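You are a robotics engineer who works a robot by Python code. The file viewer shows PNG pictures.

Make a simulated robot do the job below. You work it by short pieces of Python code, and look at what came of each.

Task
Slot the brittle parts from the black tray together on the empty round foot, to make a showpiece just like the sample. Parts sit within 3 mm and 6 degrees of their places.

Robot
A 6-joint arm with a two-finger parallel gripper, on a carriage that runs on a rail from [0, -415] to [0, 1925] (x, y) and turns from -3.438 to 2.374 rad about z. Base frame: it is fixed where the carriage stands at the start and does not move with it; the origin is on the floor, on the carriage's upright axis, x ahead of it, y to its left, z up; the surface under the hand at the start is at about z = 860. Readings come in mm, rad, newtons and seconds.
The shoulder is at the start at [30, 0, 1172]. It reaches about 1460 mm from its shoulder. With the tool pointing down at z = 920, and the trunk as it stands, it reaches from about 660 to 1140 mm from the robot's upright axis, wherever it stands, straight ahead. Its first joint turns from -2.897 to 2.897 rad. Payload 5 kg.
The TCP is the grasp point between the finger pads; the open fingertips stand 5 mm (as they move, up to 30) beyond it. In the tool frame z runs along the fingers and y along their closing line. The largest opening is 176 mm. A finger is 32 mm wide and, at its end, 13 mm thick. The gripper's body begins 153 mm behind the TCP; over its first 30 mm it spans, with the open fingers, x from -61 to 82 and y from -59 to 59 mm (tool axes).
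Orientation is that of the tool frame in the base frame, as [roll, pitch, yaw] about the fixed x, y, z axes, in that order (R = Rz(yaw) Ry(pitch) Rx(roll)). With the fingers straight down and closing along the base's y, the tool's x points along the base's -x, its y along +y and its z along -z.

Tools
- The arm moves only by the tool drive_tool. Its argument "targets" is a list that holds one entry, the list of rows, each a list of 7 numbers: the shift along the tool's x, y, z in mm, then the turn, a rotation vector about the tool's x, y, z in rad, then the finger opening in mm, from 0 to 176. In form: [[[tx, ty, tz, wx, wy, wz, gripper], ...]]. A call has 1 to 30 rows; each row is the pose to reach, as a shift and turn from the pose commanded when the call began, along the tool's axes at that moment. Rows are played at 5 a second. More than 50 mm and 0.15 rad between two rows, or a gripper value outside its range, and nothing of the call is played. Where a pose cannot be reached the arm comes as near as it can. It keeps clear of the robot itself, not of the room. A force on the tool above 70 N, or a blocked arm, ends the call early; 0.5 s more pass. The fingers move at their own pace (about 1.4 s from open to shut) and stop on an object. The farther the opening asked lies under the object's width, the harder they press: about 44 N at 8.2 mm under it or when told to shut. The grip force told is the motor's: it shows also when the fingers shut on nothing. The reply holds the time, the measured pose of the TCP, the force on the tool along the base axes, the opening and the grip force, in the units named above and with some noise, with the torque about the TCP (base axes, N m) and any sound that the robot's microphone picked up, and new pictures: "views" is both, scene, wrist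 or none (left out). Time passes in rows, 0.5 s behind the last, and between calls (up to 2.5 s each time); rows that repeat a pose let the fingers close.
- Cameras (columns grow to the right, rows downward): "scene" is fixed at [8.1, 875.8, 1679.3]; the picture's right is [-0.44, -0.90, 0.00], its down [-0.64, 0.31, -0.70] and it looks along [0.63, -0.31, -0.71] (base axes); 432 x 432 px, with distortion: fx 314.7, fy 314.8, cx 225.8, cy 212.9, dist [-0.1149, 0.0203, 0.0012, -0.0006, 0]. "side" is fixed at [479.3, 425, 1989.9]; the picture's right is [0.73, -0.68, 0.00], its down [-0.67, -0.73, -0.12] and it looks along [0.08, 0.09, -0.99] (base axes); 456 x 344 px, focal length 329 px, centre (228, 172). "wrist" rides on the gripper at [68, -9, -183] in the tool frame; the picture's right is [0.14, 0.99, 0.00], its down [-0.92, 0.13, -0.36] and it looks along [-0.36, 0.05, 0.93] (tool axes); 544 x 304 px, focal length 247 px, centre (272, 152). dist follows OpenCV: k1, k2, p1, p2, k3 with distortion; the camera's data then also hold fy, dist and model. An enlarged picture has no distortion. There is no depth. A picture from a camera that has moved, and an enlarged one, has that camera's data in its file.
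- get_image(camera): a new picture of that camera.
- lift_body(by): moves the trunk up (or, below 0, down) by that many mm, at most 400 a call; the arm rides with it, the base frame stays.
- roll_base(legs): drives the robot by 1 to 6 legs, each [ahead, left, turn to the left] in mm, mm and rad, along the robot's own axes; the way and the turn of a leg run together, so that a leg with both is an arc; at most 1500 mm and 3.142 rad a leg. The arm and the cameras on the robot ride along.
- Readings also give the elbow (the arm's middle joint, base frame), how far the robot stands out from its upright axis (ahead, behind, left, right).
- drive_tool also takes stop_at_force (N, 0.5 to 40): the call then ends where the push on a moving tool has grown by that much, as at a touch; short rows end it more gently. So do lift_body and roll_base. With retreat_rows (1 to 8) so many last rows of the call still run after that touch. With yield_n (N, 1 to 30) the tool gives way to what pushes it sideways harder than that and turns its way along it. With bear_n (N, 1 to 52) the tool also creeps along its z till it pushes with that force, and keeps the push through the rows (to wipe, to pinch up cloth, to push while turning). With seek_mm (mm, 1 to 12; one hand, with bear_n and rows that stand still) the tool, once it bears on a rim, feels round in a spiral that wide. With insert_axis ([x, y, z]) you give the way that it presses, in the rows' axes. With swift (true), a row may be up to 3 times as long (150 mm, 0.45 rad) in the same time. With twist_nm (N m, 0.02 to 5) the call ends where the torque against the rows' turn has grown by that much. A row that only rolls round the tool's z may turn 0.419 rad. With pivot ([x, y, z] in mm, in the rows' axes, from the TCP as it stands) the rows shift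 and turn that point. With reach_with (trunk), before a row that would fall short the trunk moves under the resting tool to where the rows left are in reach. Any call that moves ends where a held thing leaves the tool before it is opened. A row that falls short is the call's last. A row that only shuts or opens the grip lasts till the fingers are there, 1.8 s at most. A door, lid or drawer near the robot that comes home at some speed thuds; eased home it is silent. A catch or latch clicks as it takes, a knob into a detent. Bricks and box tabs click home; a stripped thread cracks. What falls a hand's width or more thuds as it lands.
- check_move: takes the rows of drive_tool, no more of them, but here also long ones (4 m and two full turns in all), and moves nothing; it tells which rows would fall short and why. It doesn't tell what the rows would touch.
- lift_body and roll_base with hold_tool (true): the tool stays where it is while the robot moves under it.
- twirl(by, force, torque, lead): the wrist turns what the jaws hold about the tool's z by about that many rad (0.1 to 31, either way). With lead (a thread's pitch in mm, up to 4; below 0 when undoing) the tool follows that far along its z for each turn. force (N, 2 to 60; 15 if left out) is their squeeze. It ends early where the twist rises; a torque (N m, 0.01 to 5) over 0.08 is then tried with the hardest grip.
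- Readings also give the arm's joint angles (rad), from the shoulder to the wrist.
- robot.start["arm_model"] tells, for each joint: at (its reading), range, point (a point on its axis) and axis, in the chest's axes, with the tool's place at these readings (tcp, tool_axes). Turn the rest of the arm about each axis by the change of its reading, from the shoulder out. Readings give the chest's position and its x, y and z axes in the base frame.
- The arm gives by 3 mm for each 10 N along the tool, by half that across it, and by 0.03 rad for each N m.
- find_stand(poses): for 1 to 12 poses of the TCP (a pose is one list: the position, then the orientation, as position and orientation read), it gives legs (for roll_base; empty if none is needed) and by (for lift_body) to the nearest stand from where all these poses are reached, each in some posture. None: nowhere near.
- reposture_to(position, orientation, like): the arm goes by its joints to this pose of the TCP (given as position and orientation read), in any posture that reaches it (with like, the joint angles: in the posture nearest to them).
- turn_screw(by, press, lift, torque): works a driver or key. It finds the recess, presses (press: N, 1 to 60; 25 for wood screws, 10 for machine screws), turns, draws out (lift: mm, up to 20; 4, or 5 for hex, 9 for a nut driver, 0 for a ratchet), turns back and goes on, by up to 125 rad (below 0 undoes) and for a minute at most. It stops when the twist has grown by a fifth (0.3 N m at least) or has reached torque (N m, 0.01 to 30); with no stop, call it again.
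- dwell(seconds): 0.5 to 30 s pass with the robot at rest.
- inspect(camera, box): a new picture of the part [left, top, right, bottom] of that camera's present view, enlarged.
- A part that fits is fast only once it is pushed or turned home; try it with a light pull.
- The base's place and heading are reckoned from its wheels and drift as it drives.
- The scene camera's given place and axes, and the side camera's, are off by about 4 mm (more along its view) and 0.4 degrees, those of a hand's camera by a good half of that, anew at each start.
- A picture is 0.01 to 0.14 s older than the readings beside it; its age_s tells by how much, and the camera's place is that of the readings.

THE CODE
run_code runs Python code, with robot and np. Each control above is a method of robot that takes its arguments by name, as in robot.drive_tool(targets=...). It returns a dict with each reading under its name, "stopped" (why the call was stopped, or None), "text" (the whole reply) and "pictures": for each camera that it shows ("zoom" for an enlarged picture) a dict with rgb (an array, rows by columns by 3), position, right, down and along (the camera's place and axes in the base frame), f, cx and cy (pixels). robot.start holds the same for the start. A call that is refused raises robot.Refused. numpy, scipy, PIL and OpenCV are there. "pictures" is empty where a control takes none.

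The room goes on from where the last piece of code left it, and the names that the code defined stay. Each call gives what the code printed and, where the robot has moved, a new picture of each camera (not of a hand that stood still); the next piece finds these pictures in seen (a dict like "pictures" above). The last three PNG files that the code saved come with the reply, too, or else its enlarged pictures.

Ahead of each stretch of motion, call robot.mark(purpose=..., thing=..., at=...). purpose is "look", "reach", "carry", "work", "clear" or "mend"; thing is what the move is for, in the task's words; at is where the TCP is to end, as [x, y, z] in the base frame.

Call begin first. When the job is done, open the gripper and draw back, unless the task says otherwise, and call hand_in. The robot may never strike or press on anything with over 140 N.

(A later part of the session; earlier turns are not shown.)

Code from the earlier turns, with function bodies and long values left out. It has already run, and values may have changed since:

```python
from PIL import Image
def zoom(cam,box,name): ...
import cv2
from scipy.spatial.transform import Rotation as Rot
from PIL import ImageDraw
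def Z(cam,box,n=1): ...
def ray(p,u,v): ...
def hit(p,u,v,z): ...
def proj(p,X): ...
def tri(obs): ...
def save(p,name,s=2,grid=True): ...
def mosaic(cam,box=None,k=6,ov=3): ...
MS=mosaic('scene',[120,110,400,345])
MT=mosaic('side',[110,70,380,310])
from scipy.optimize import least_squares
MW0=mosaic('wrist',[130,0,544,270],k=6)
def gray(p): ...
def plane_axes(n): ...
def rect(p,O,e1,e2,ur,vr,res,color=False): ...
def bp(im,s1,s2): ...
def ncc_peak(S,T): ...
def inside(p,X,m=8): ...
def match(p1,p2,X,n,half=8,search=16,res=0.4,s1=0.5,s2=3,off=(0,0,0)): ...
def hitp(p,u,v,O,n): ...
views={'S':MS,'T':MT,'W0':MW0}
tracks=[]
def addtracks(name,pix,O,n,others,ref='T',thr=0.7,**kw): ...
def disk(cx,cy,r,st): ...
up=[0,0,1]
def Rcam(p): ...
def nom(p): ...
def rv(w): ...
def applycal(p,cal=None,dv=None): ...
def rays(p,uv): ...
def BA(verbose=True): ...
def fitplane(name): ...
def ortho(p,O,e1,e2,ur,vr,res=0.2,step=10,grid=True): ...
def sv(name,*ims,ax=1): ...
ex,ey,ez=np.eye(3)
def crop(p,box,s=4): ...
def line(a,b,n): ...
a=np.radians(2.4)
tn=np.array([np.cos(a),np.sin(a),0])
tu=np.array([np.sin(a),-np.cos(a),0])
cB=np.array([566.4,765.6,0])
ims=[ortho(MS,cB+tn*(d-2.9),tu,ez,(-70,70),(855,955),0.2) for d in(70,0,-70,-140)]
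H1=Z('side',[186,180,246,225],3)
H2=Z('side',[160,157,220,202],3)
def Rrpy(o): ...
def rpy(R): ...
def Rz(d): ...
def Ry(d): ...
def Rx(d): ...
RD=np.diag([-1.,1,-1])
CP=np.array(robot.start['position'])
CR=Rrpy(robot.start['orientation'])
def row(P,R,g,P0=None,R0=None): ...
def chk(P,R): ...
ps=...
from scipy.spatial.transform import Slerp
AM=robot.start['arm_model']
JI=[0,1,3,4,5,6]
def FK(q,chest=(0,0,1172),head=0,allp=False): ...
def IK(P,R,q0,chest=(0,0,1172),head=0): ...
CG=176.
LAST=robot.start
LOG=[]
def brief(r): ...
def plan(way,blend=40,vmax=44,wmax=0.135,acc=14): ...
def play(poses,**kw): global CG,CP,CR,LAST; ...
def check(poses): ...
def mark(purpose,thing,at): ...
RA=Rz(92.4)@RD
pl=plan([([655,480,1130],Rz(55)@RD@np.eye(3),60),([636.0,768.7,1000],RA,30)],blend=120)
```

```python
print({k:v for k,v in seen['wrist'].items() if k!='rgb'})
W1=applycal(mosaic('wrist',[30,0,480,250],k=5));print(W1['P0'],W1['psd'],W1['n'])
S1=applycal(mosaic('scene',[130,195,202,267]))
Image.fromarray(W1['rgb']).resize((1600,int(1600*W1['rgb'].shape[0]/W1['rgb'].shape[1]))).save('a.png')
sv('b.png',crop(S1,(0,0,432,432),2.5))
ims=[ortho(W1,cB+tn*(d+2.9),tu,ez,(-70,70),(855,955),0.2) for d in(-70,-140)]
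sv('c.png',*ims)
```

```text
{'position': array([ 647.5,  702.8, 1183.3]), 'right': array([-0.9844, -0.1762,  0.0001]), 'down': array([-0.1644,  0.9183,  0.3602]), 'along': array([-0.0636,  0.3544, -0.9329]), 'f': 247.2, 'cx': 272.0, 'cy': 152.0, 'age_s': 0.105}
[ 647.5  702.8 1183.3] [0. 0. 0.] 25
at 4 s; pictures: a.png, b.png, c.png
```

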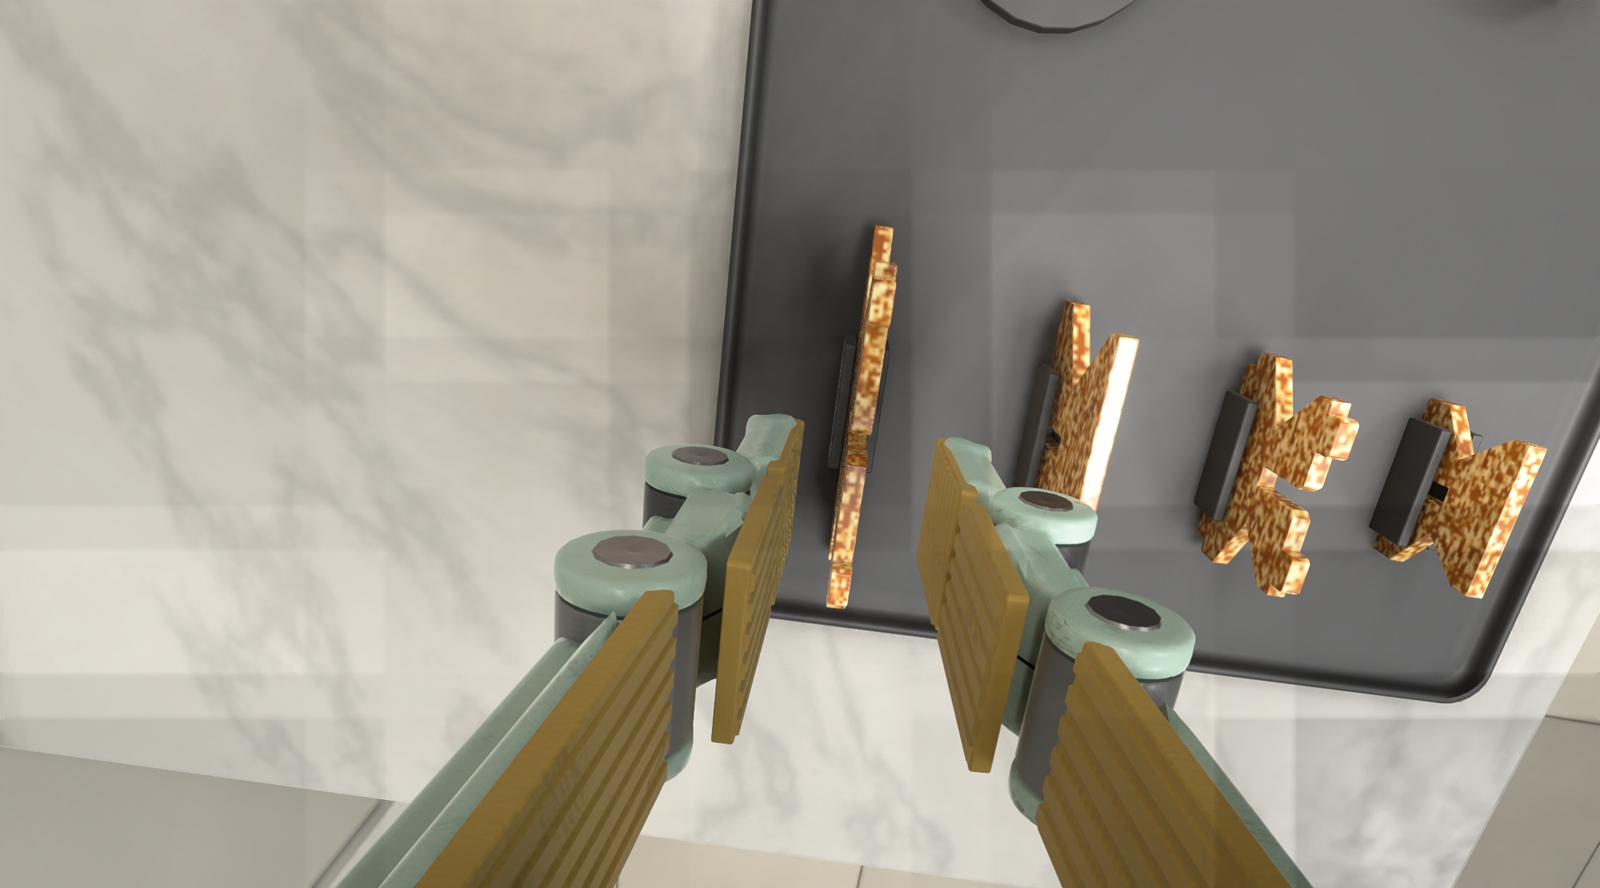

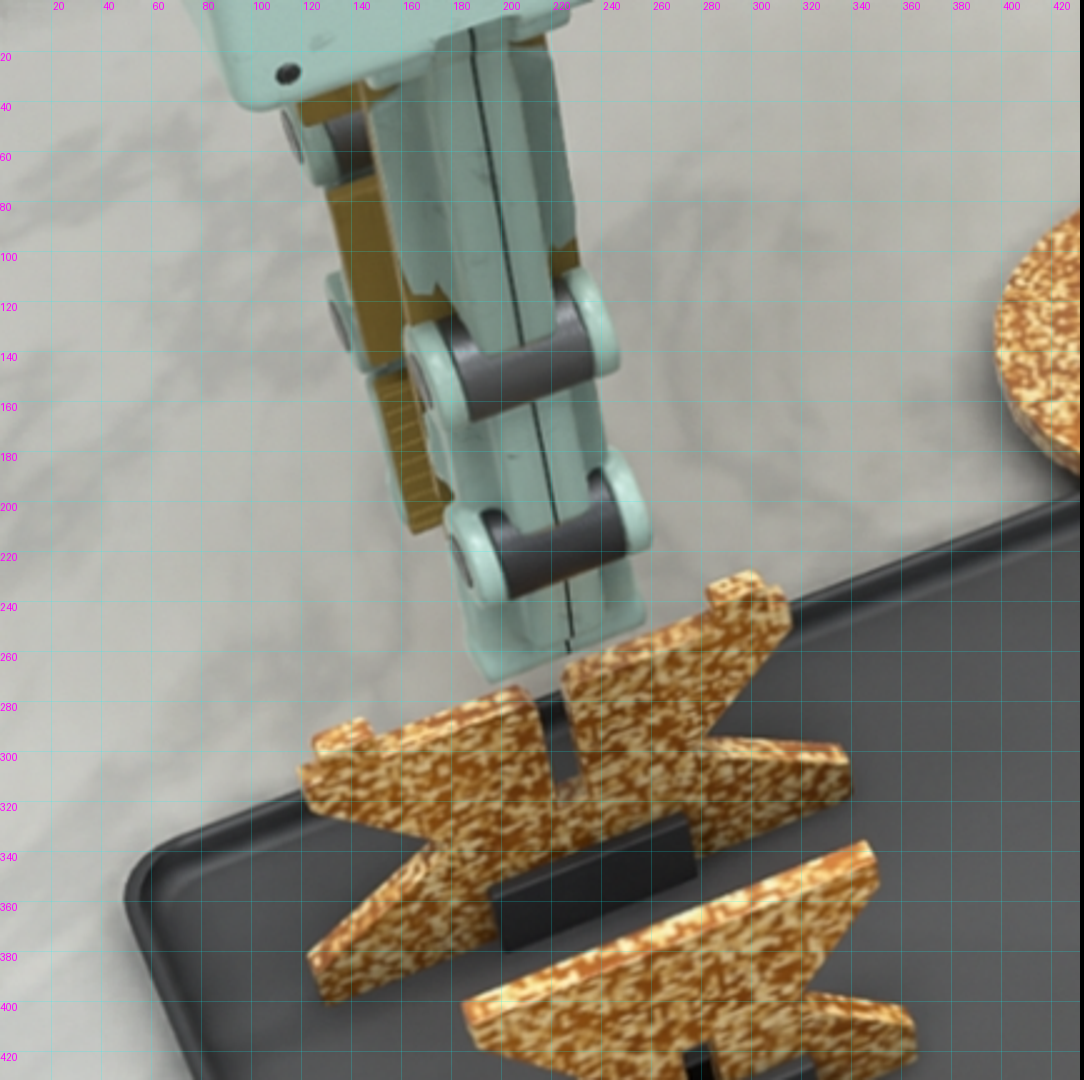

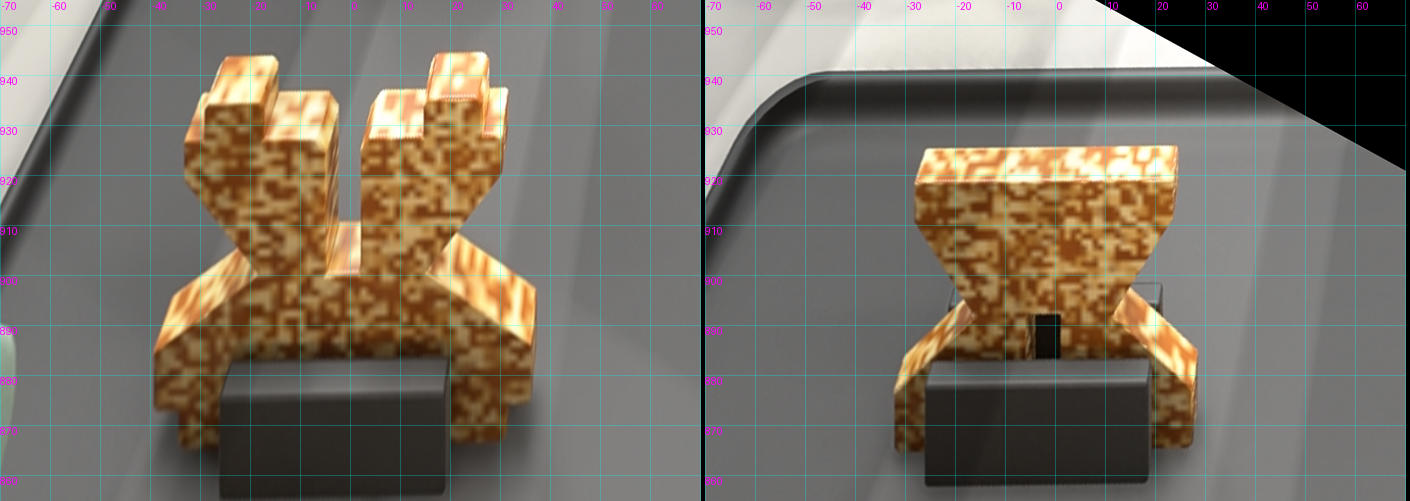

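```python
views['W1']=W1
def addX(name,Xs,n,ref,others,thr=0.7,sig=None,**kw):
    c={o:0 for o in others}
    for X in Xs:
        if not inside(views[ref],X): continue
        t={'name':name,'obs':{ref:proj(views[ref],X)}}
        if sig: t['sig']=sig
        for o in others:
            a,b,m=match(views[ref],views[o],X,n,**kw)
            if m>thr: t['obs'][o]=b;c[o]+=1
        if len(t['obs'])>1: tracks.append(t)
    print(name,len(Xs),c)
kw=dict(thr=0.6,half=2.6,search=3,res=0.2,s1=0.5,s2=2,sig=0.2)
addX('Atop',[cB+tn*69.6+tu*u+ez*934.6 for u in(-31,-24,-17,-10,10,17,24,31)]+[cB+tn*69.6+tu*u+ez*942 for u in(-44,-40,39,43)],up,'T',['S','W1'],**kw)
addX('Dtop',[cB-tn*140+tu*u+ez*918.7 for u in range(-23,22,6)],up,'T',['S','W1'],**kw)
addX('Ctop',[cB-tn*70+tu*u+ez*z for u,z in[(-24,934),(-11,926.6),(9,926.6),(21,934)]],up,'T',['S','W1'],**kw)
addX('table',[np.array([x,y,860.6]) for x in range(725,940,35) for y in range(660,880,35)]+[np.array([x,895,860.6]) for x in range(380,560,35)],up,'T',['S','W1'],thr=0.7,half=30,res=0.8,s1=1.2,s2=6,search=10)
BA(False); tracks[:]=[t for t in tracks if t['err']<4]; BA()
sv('a.png',crop(W1,(1020,550,1440,950),2.5));sv('b.png',crop(S1,(130,130,280,290),6));sv('c.png',crop(MW0,(0,640,260,1100),2),crop(MW0,(1440,820,1800,1280),2))
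```

```text
Atop 12 {'S': 12, 'W1': 12}
Dtop 8 {'S': 8, 'W1': 8}
Ctop 4 {'S': 4, 'W1': 4}
table 55 {'S': 15, 'W1': 3}
scene [ 5.17 -1.13  1.05 -7.23  1.44 -1.47 -2.84] sd [1.48 1.78 2.44 0.52 1.83 1.84 1.32]
side [-0.6  -0.75 -0.94 -4.15  2.89  3.02  0.41] sd [1.1  0.81 3.   0.57 0.99 2.54 1.54]
wrist [-0.6  -0.17  0.47  1.03  2.43  1.81  0.83] sd [1.09 1.26 2.32 1.13 1.35 2.42 1.5 ]
S 275 med err mm 0.043 [0. 0. 0. 0. 0. 0.]
T 276 med err mm 0.047 [0. 0. 0. 0. 0. 0.]
W0 122 med err mm 0.037 [ 0.01 -0.02  0.04  0.35 -1.05  0.21]
W1 27 med err mm 0.07 [-0.02  0.02 -0.03 -0.29  1.2  -0.1 ]
foot 86 887.68 0.08; sfoot 6 887.71 0.07; sbig 6 958.08 0.03; ssmall 4 1020.33 0.1; table 68 859.43 1.94;
at 4 s; pictures: a.png, b.png, c.png
```

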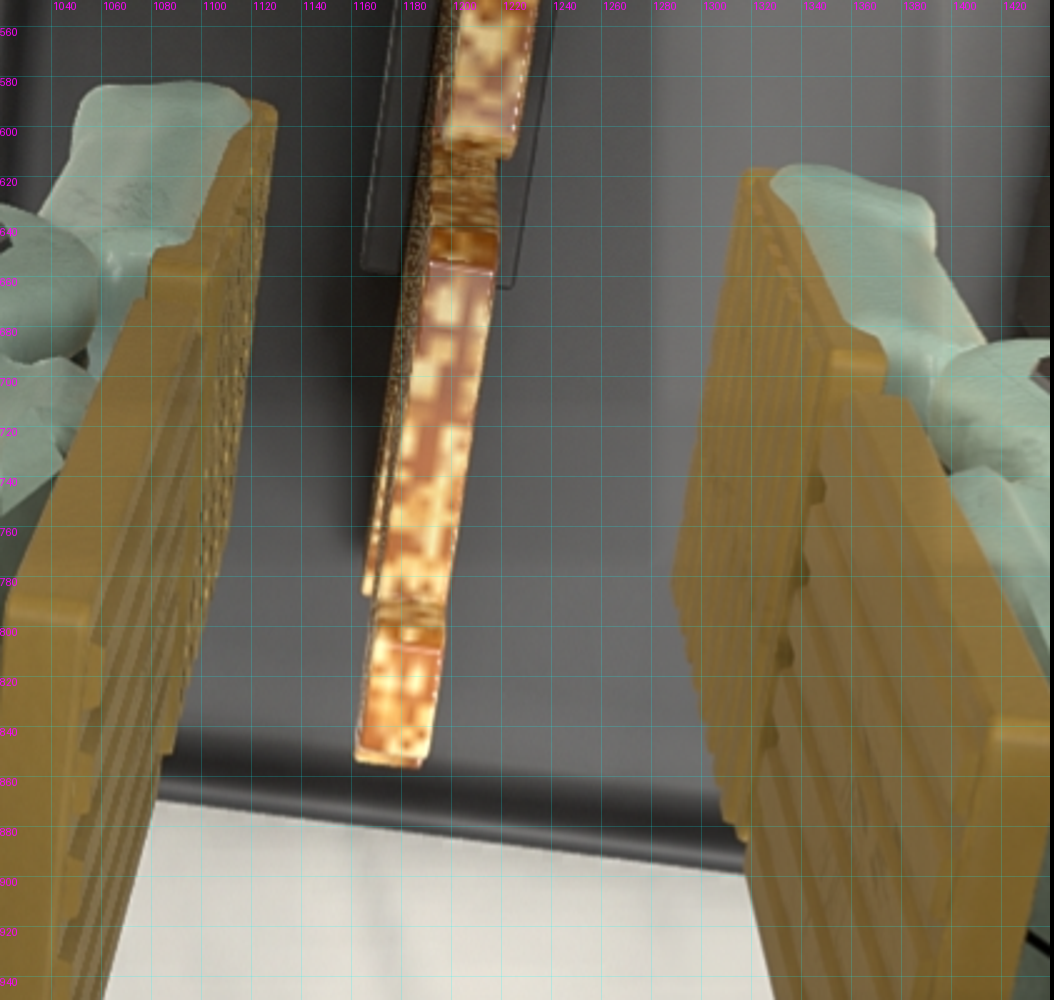

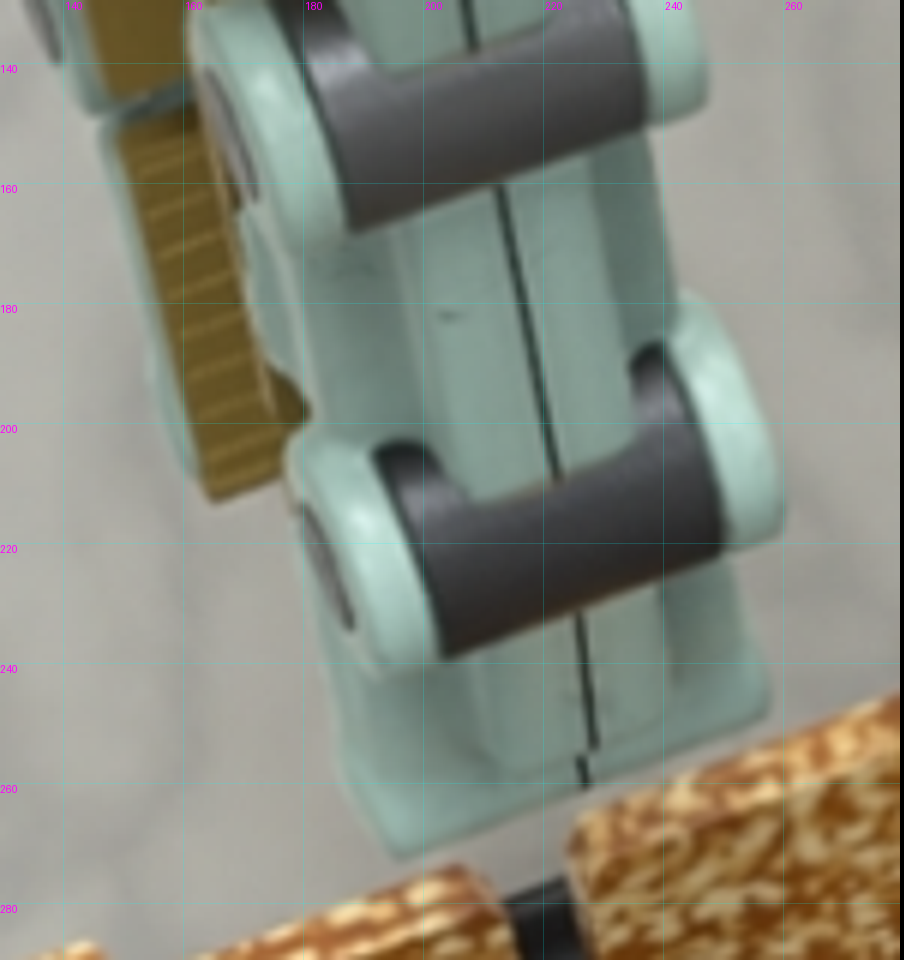

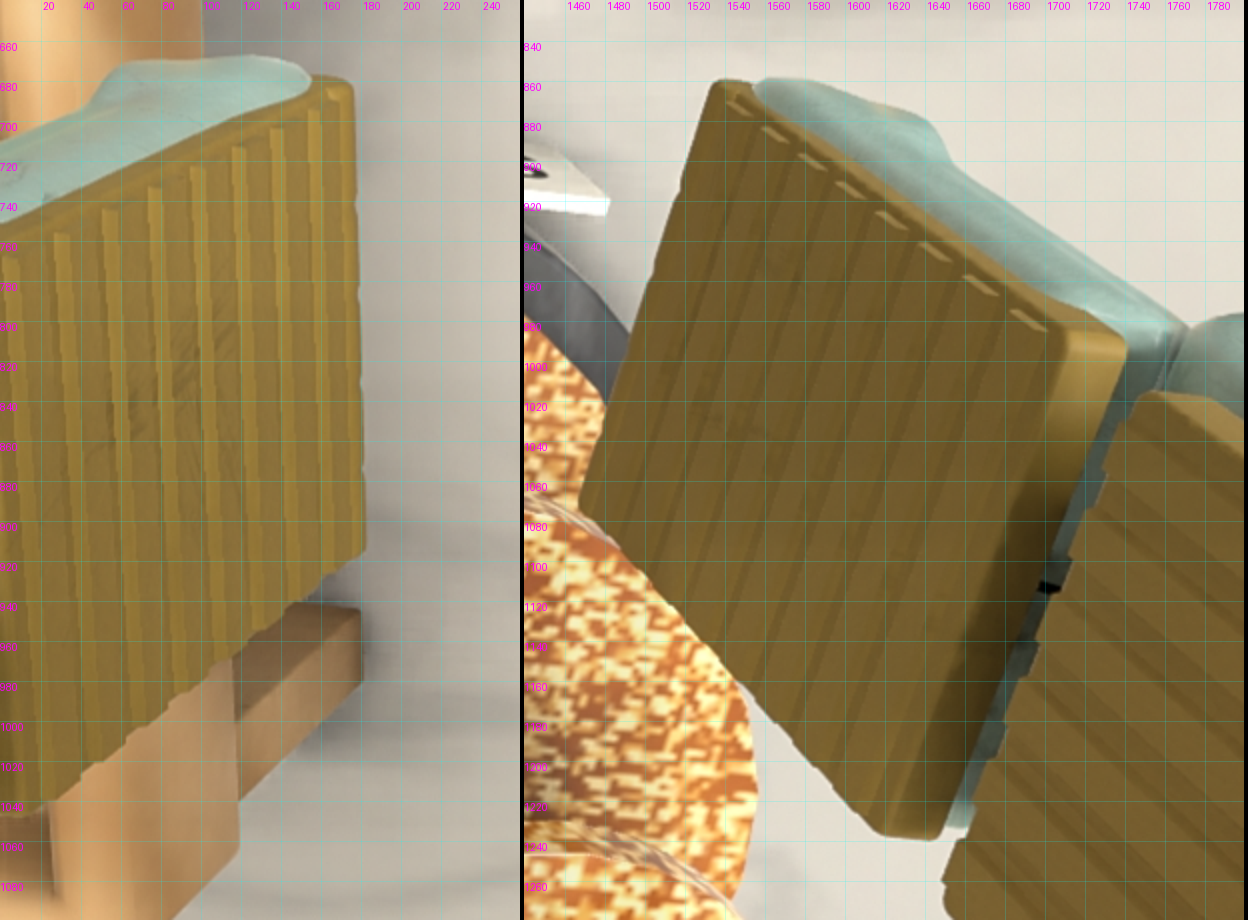

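```python
HE=[(robot.start,MW0),(LAST,W1)]
def he():
    global RC,TC
    Rs=[Rrpy(r['orientation']).T@p['R0'] for r,p in HE];RC=Rot.from_matrix(Rs).mean().as_matrix()
    ts=[(p['R0']@RC.T).T@(p['P0']-np.array(r['position'])) for r,p in HE];TC=np.mean(ts,0)
    return np.array(ts).round(2),np.array([Rot.from_matrix(RC.T@R).as_rotvec()*1e3 for R in Rs]).round(1)
print(he(),RC.T.round(4))
def tool(p): R=p['R0']@RC.T;return p['P0']-R@TC,R
def intool(p,X): P,R=tool(p);return (np.asarray(X)-P)@R
def padpt(p,u,v,axis,val):
    P,R=tool(p);return intool(p,hitp(p,u,v,P+R[:,axis]*val,R[:,axis])).round(2)
X,e=tri([(W1,1111,762),(S1,165,213)]);print(X,e,intool(W1,X))
for z in(24,27,30): print(z,[padpt(W1,u,v,2,z) for u,v in[(1130,593),(1111,762),(1316,617),(1287,783)]])
print([padpt(W1,u,v,0,15) for u,v in[(1103,654),(1352,691),(1054,790),(1416,838),(1049,588),(1393,630)]])
for z in(3,5,7): print(z,[padpt(MW0,u,v,2,z) for u,v in[(176,679),(182,914),(1533,858),(1466,1072)]])
for n_ in('Atop','Ctop','Dtop'): print(n_,np.array([t['X'] for t in tracks if t['name']==n_]).round(2))
print(tool(W1))
sv('a.png',ortho(W1,[0,0,933.6],ex,ey,(620,650),(705,835),0.15,5),ortho(W1,[0,0,941],ex,ey,(620,650),(705,835),0.15,5),ortho(W1,[0,0,875.6],ex,ey,(620,650),(700,830),0.15,5))
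```

```text
(array([[  67.32,   -9.38, -182.65],
       [  67.69,  -10.69, -181.81]]), array([[ 0.5,  0.9, -0.4],
       [-0.5, -0.9,  0.4]])) [[ 0.1377  0.9905 -0.002 ]
 [-0.9232  0.1276 -0.3626]
 [-0.3589  0.0518  0.9319]]
[650.6 785.5 974.3] [0.1, 0.1] [-15.51219394 -15.89617227  26.5820383 ]
24 [array([ 16.6 , -15.95,  24.  ]), array([-14.42, -15.79,  24.  ]), array([16.76, 16.01, 24.  ]), array([-14.18,  16.  ,  24.  ])]
27 [array([ 15.86, -16.03,  27.  ]), array([-15.61, -15.87,  27.  ]), array([16.03, 16.4 , 27.  ]), array([-15.37,  16.39,  27.  ])]
30 [array([ 15.12, -16.1 ,  30.  ]), array([-16.81, -15.94,  30.  ]), array([15.29, 16.79, 30.  ]), array([-16.56,  16.78,  30.  ])]
[array([ 15.  , -17.98,  -8.15]), array([ 15.  ,  18.63, -10.3 ]), array([ 15.  , -19.35, -60.06]), array([ 15.  ,  19.81, -60.81]), array([ 15.  , -29.84,  26.36]), array([15.  , 30.52, 29.24])]
3 [array([ 16.2 , -88.45,   3.  ]), array([-15.76, -88.49,   3.  ]), array([16.22, 87.87,  3.  ]), array([-15.62,  88.1 ,   3.  ])]
5 [array([ 15.65, -89.29,   5.  ]), array([-16.67, -89.34,   5.  ]), array([15.66, 88.94,  5.  ]), array([-16.52,  89.17,   5.  ])]
7 [array([ 15.09, -90.14,   7.  ]), array([-17.57, -90.18,   7.  ]), array([15.11, 90.01,  7.  ]), array([-17.42,  90.24,   7.  ])]
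Atop [[634.18 800.13 933.91]
 [634.51 793.21 933.86]
 [634.86 786.14 933.9 ]
 [635.19 779.13 933.79]
 [636.01 759.12 933.86]
 [636.28 752.14 933.76]
 [636.69 745.08 933.63]
 [636.79 738.03 933.87]
 [633.79 813.11 941.33]
 [633.82 809.14 941.46]
 [637.16 730.03 941.21]
 [637.34 725.97 941.25]]
Ctop [[494.76 787.37 933.04]
 [495.28 774.43 925.45]
 [496.13 754.35 925.5 ]
 [496.72 742.24 933.06]]
Dtop [[424.66 783.27 918.  ]
 [424.85 777.34 917.94]
 [425.2  771.37 917.98]
 [425.36 765.18 917.92]
 [425.58 759.23 918.05]
 [425.99 753.32 918.05]
 [426.28 747.25 917.93]
 [426.44 741.21 918.03]]
(array([ 635.25971854,  769.44062999, 1000.88370956]), array([[ 0.03903125, -0.99923529,  0.00232207],
       [-0.9992351 , -0.03903662, -0.00231327],
       [ 0.00240215, -0.00223001, -0.99999463]]))
at 4 s; pictures: a.png
```

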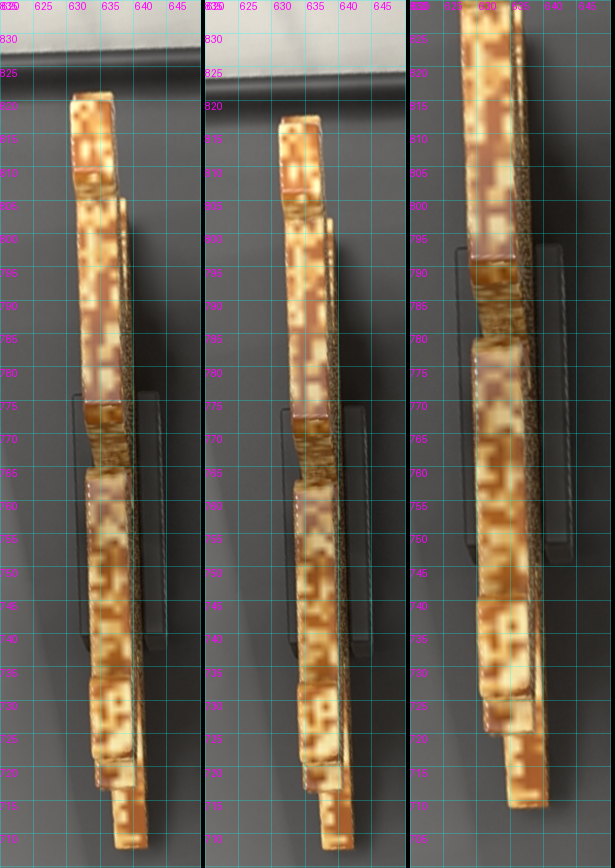

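```python
Ra=Rrpy(robot.start['orientation']);Rt=RD;D=Rt@Ra.T
CP=np.array([680.6,121.4,1178.1])+D@(CP-np.array(robot.start['position']));CR=D@CR;print(CP,rpy(CR))
RA=Rz(92.45)@RD;PA=np.array([635.6,769.4,933.5])
pl=plan([(PA,RA,16)],vmax=25,acc=8)
pl=[(p,R,16) for p,R,g in pl]+[(PA,RA,16)]+[(PA,RA,3)]*2
r=play(pl)
def wview(box,k=6):
    p=applycal(mosaic('wrist',box,k=k));HE.append((LAST,p));return p
W2=wview([200,30,330,230]);S2=applycal(mosaic('scene',[130,205,202,277]))
print(he()[0][-1],tool(W2)[0],rpy(tool(W2)[1]))
sv('a.png',crop(W2,(0,0,*W2['rgb'].shape[1::-1]),1),crop(S2,(0,0,432,432),2))
```

```text
[ 635.58386968  769.40994124 1000.8318301 ] [-3.1415269   0.0015913  -1.52950103]
9 rows; cmd [635.6 769.4 933.5] clock: 6.9 | position: [635.5, 769.6, 933.9] | orientation: [-3.14, -0.003, -1.533] | force: [-0.4, -0.8, 0.7] | mean force: [0.2, -0.25, -0.05] | ft_torque: [-0.03, 0.0, -0.02] | finger_gap: 5.8 | grasp_force: 41.8 | joint angles: [-0.904, 0.983, 0.0, 1.19, -0.002, 0.97, -0.703] | joints allow a turn about the tool's z of: [3.665, -2.269] | stopped: None
[  68.37   -9.67 -182.07] [635.31967854 769.10478036 933.82555913] [-3.1387697  -0.00144934 -1.53179166]
at 7 s; pictures: scene, wrist, side, a.png
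```

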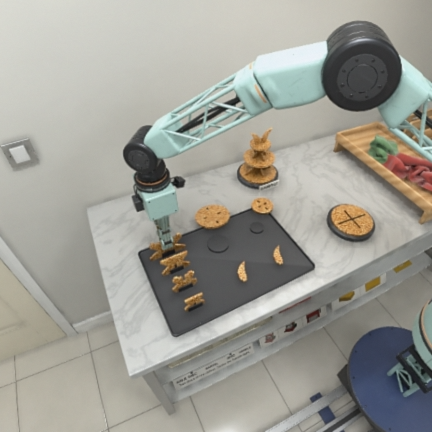

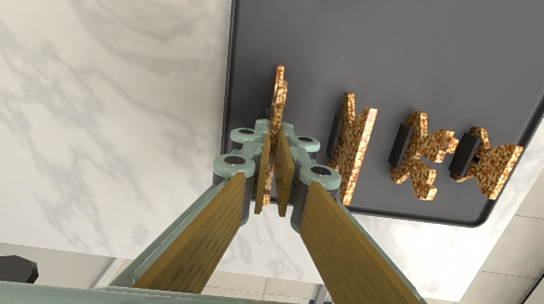

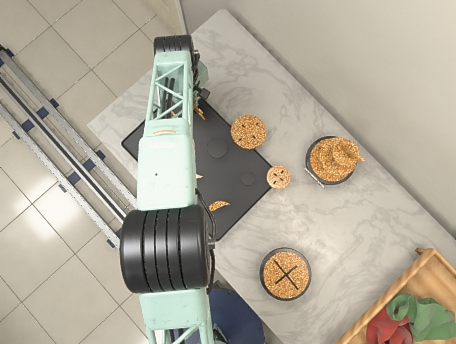

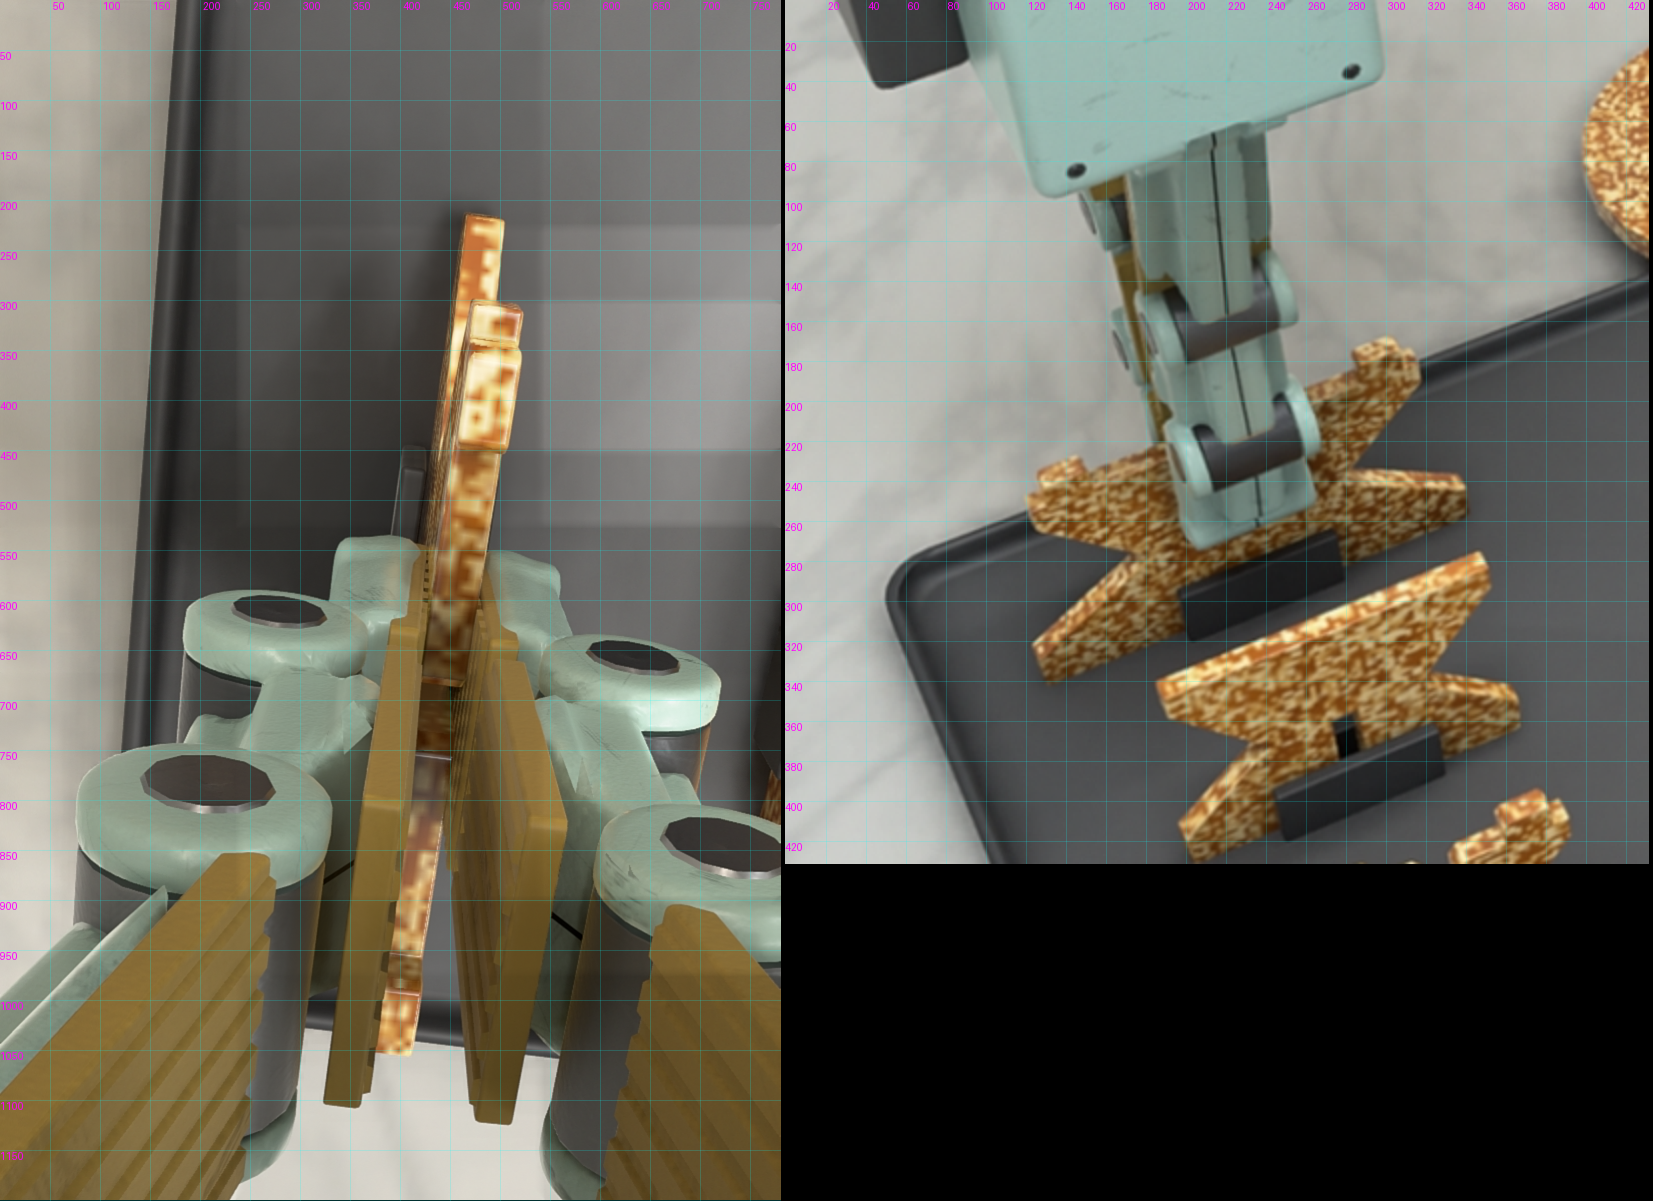

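```python
def sym(h): return np.array(h+[(-u,z) for u,z in h[::-1]],float)
def tab(c,z,s): return [(c+6,z),(c+6,z+6.5*s),(c+5,z+7.5*s),(c-5,z+7.5*s),(c-6,z+6.5*s),(c-6,z)]
POLY={'A':sym([(59,0),(60,1),(60,12),(27,35),(52,62),(52,70)]+tab(42,70,1)+[(5,70),(3.5,68),(3.5,35)]),
'B':sym([(3.5,35),(3.5,2),(5,0),(44,0),(45,1),(45,12),(20.25,35),(42,62),(42,70)]),
'C':sym(tab(27,0,-1)[::-1]+[(38,0),(38,12),(17.1,27),(32,46),(32,54)]+tab(22,54,1)+[(5,54),(3.5,52),(3.5,27)]),
'D':sym([(3.5,27),(3.5,2),(5,0),(29,0),(30,1),(30,12),(13.5,27),(26,46),(26,54)])}
# part frame: x = u, y = thickness, z = up
def prism(poly,t=6): return np.c_[poly[:,0],np.full(len(poly),-t/2),poly[:,1]],np.c_[poly[:,0],np.full(len(poly),t/2),poly[:,1]]
MOD={k:prism(v) for k,v in POLY.items()}
def edges(m):
    a,b=m;n=len(a);return [(a[i],a[(i+1)%n]) for i in range(n)]+[(b[i],b[(i+1)%n]) for i in range(n)]+[(a[i],b[i]) for i in range(n)]
def overlay(p,items,box=None,s=2,pad=30):
    qs=[[proj(p,np.array(e)@R.T+P) for e in (edges(m) if isinstance(m,tuple) else m)] for m,P,R in items]
    if box is None:
        al=np.concatenate([np.concatenate(q) for q in qs]);h,w=p['rgb'].shape[:2];box=[*np.maximum(al.min(0)-pad,0),*np.minimum(al.max(0)+pad,[w,h])]
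    l,t,r,b=[int(v) for v in box];im=Image.fromarray(p['rgb']).crop((l,t,r,b)).resize((int((r-l)*s),int((b-t)*s)),Image.BICUBIC);d=ImageDraw.Draw(im,'RGBA')
    for q,c in zip(qs,[(0,255,0,200),(0,120,255,220),(255,0,255,200),(0,255,255,200)]*3):
        for e in q: d.line([tuple((x-[l,t]+.5)*s) for x in e],fill=c)
    return np.array(im)
def sil(p,m,P,R,step=1.0,keep=None):
    a,b=m;qa,qb=proj(p,a@R.T+P),proj(p,b@R.T+P);n=len(a)
    faces=[qa.astype(np.float32),qb.astype(np.float32)]+[np.array([qa[i],qa[(i+1)%n],qb[(i+1)%n],qb[i]],np.float32) for i in range(n)]
    ins=lambda q:any(cv2.pointPolygonTest(f,(float(q[0]),float(q[1])),False)>=0 for f in faces)
    out=[]
    for e0,e1 in edges(m):
        q=proj(p,np.array([e0,e1])@R.T+P);t=q[1]-q[0];L=np.linalg.norm(t)
        if L<4: continue
        nn=np.array([t[1],-t[0]])/L;k=int(max(1,min(np.linalg.norm(e1-e0)/step,L/2)))
        for s in (np.arange(k)+.5)/k:
            if min(s,1-s)*L<1.9: continue
            x=e0+(e1-e0)*s
            if keep is not None and not keep(x): continue
            c=proj(p,R@x+P);i1,i2=ins(c+nn*.3),ins(c-nn*.3)
            if i1!=i2:
                no=-nn if i1 else nn
                if not(ins(c+no*3) or ins(c+no*6)): out.append((x,c,no))
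    return out
def fg(p):
    if 'fg' not in p:
        c=p['rgb'].astype(np.float32);p['fg']=c
    return p['fg']
def findedge(p,c,n,w):
    s=np.arange(-w-3,w+3.01,.25);q=(c+s[:,None]*n).astype(np.float32);h,W=p['rgb'].shape[:2]
    if q.min()<1 or q[:,0].max()>W-2 or q[:,1].max()>h-2: return None
    v=cv2.remap(fg(p),q[None,:,0],q[None,:,1],cv2.INTER_LINEAR)[0];bg=v[-8:].mean(0)
    if abs(bg[0]-bg[2])>0.12*bg[0]+6 or bg[1]-bg[0]>8 or v[-10:].std(0).max()>8: return None
    d=np.linalg.norm(v-bg,axis=1)+np.abs((v[:,0]-v[:,2])-(bg[0]-bg[2]))
    k=np.where(d>70)[0]
    if not len(k) or k[-1]<10: return None
    k=k[-1];lv=d[max(k-7,0):k+1].max()/2;j=np.where(d>lv)[0][-1]
    if j>=len(s)-1: return None
    return s[j]+.25*(d[j]-lv)/(d[j]-d[j+1])
def fitsil(m,P,R,vs,keeps=None,prior=(3,3,3,.05,.05,.05),ws=(2.0,1.0,0.7),verbose=True):
    P0,R0=np.array(P,float),R;x=np.zeros(6+len(vs));keeps=keeps or [None]*len(vs)
    for w in ws:
        data=[]
        for p,kp in zip(vs,keeps):
            sc=p['f']/((P-p['position'])@p['along']);D=[]
            for X,c,n in sil(p,m,P,R,keep=kp):
                e=findedge(p,c,n,max(w*sc,2.5))
                if e is not None: D.append(np.r_[X,c+n*e,n])
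            data.append((p,sc,np.array(D).reshape(-1,7)))
        def f(x,full=False):
            Pn,Rn=P0+R0@x[:3],R0@rv(x[3:6])
            es=[(((proj(p,D[:,:3]@Rn.T+Pn)-D[:,3:5])*D[:,5:]).sum(1)/sc+x[6+i]) for i,(p,sc,D) in enumerate(data)]
            if full: return es
            return np.concatenate([(lambda e:e/(1+e*e/4)**.45)(e/.12) for e in es]+[x[:6]/prior,x[6:]/.05])
        s=least_squares(f,x,x_scale=np.r_[1,1,1,.01,.01,.01,np.ones(len(vs))]);x=s.x;P,R=P0+R0@x[:3],R0@rv(x[3:6])
    if verbose: print('fit',P.round(2),np.degrees(rpy(R)).round(2),'dil',x[6:].round(2),[(len(e),round(float(np.median(abs(e))),3)) for e in f(x,True) if len(e)],'sd',(np.sqrt(np.diag(np.linalg.inv(s.jac.T@s.jac)))[:6]*[1,1,1,57,57,57]).round(2))
    return P,R
def extend(key,names,n=up,thr=0.6,**kw):
    p=views[key];c=0
    for t in tracks:
        if t['name'] in names and 'X' in t and inside(p,t['X']):
            ref=t.get('ref',next(iter(t['obs'])));nn=t.get('n',n)
            X=hitp(views[ref],*t['obs'][ref],t['X'],nn);a,b,m=match(views[ref],p,X,nn,**kw)
            if m>thr: t['obs'][key]=b;c+=1
    print(key,names,c)
views['W2']=W2
extend('W2',['Atop'],half=2.6,search=3,res=0.2,s1=0.5,s2=2)
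for t in tracks:
    if 'W2' in t['obs']: print((hitp(W2,*t['obs'].pop('W2'),t['X'],up)-t['X']).round(2))
del views['W2']
RP=Rz(-87.6)
A0=fitsil(MOD['A'],[635.6,769.4,863.8],RP,[MS,MT,W1])
A1=fitsil(MOD['A'],*A0,[S2,W2],keeps=[lambda x:abs(x[0])>26,lambda x:x[0]>28])
B0=fitsil(MOD['B'],[565.6,766.4,863.8],RP,[MS,MT,W1],keeps=[None,None,lambda x:x[0]>0])
C0=fitsil(MOD['C'],[495.6,763.9,871.3],RP,[MS,MT,W1])
D0=fitsil(MOD['D'],[425.6,761.4,863.8],RP,[MS,MT,W1])
sv('a.png',overlay(MS,[(MOD['A'],*A0),(MOD['B'],*B0),(MOD['C'],*C0),(MOD['D'],*D0)],s=2.5),overlay(W2,[(MOD['A'],*A1)],s=1.5))
sv('b.png',overlay(W1,[(MOD['A'],*A0),(MOD['B'],*B0),(MOD['C'],*C0),(MOD['D'],*D0)],s=1.6))
```

```text
W2 ['Atop'] 12
[-1.1 -0.3  0. ]
[-0.84 -0.06  0.  ]
[-0.86 -0.24  0.  ]
[-1.3  -0.08  0.  ]
[-1.   -0.23  0.  ]
[-0.62 -0.31  0.  ]
[-0.65 -0.18  0.  ]
[-0.59 -0.12  0.  ]
[-1.03  0.14  0.  ]
[-1.16 -0.09  0.  ]
[-0.55 -0.1   0.  ]
[-0.55 -0.25  0.  ]
fit [635.64 769.09 863.89] [  0.04   0.05 -88.09] dil [-0.16  0.02  0.02] [(303, 0.102), (160, 0.08), (254, 0.076)] sd [0.02 0.01 0.02 0.02 0.02 0.01]
fit [635.68 769.   863.55] [  0.63   0.05 -87.77] dil [-0.16  0.06] [(218, 0.093), (79, 0.066)] sd [0.03 0.03 0.04 0.02 0.04 0.04]
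fit [565.64 766.71 864.05] [  0.03  -0.   -88.12] dil [-0.1   0.06 -0.02] [(248, 0.06), (143, 0.091), (117, 0.072)] sd [0.02 0.02 0.02 0.02 0.02 0.02]
fit [495.65 764.28 871.54] [  0.05  -0.01 -88.07] dil [-0.08  0.07 -0.14] [(165, 0.048), (103, 0.221), (258, 0.041)] sd [0.02 0.02 0.02 0.02 0.02 0.02]
fit [425.71 761.95 863.98] [  0.02   0.04 -88.1 ] dil [-0.06  0.09 -0.11] [(129, 0.049), (106, 0.09), (173, 0.043)] sd [0.02 0.02 0.02 0.03 0.03 0.03]
at 7 s; pictures: a.png, b.png
```

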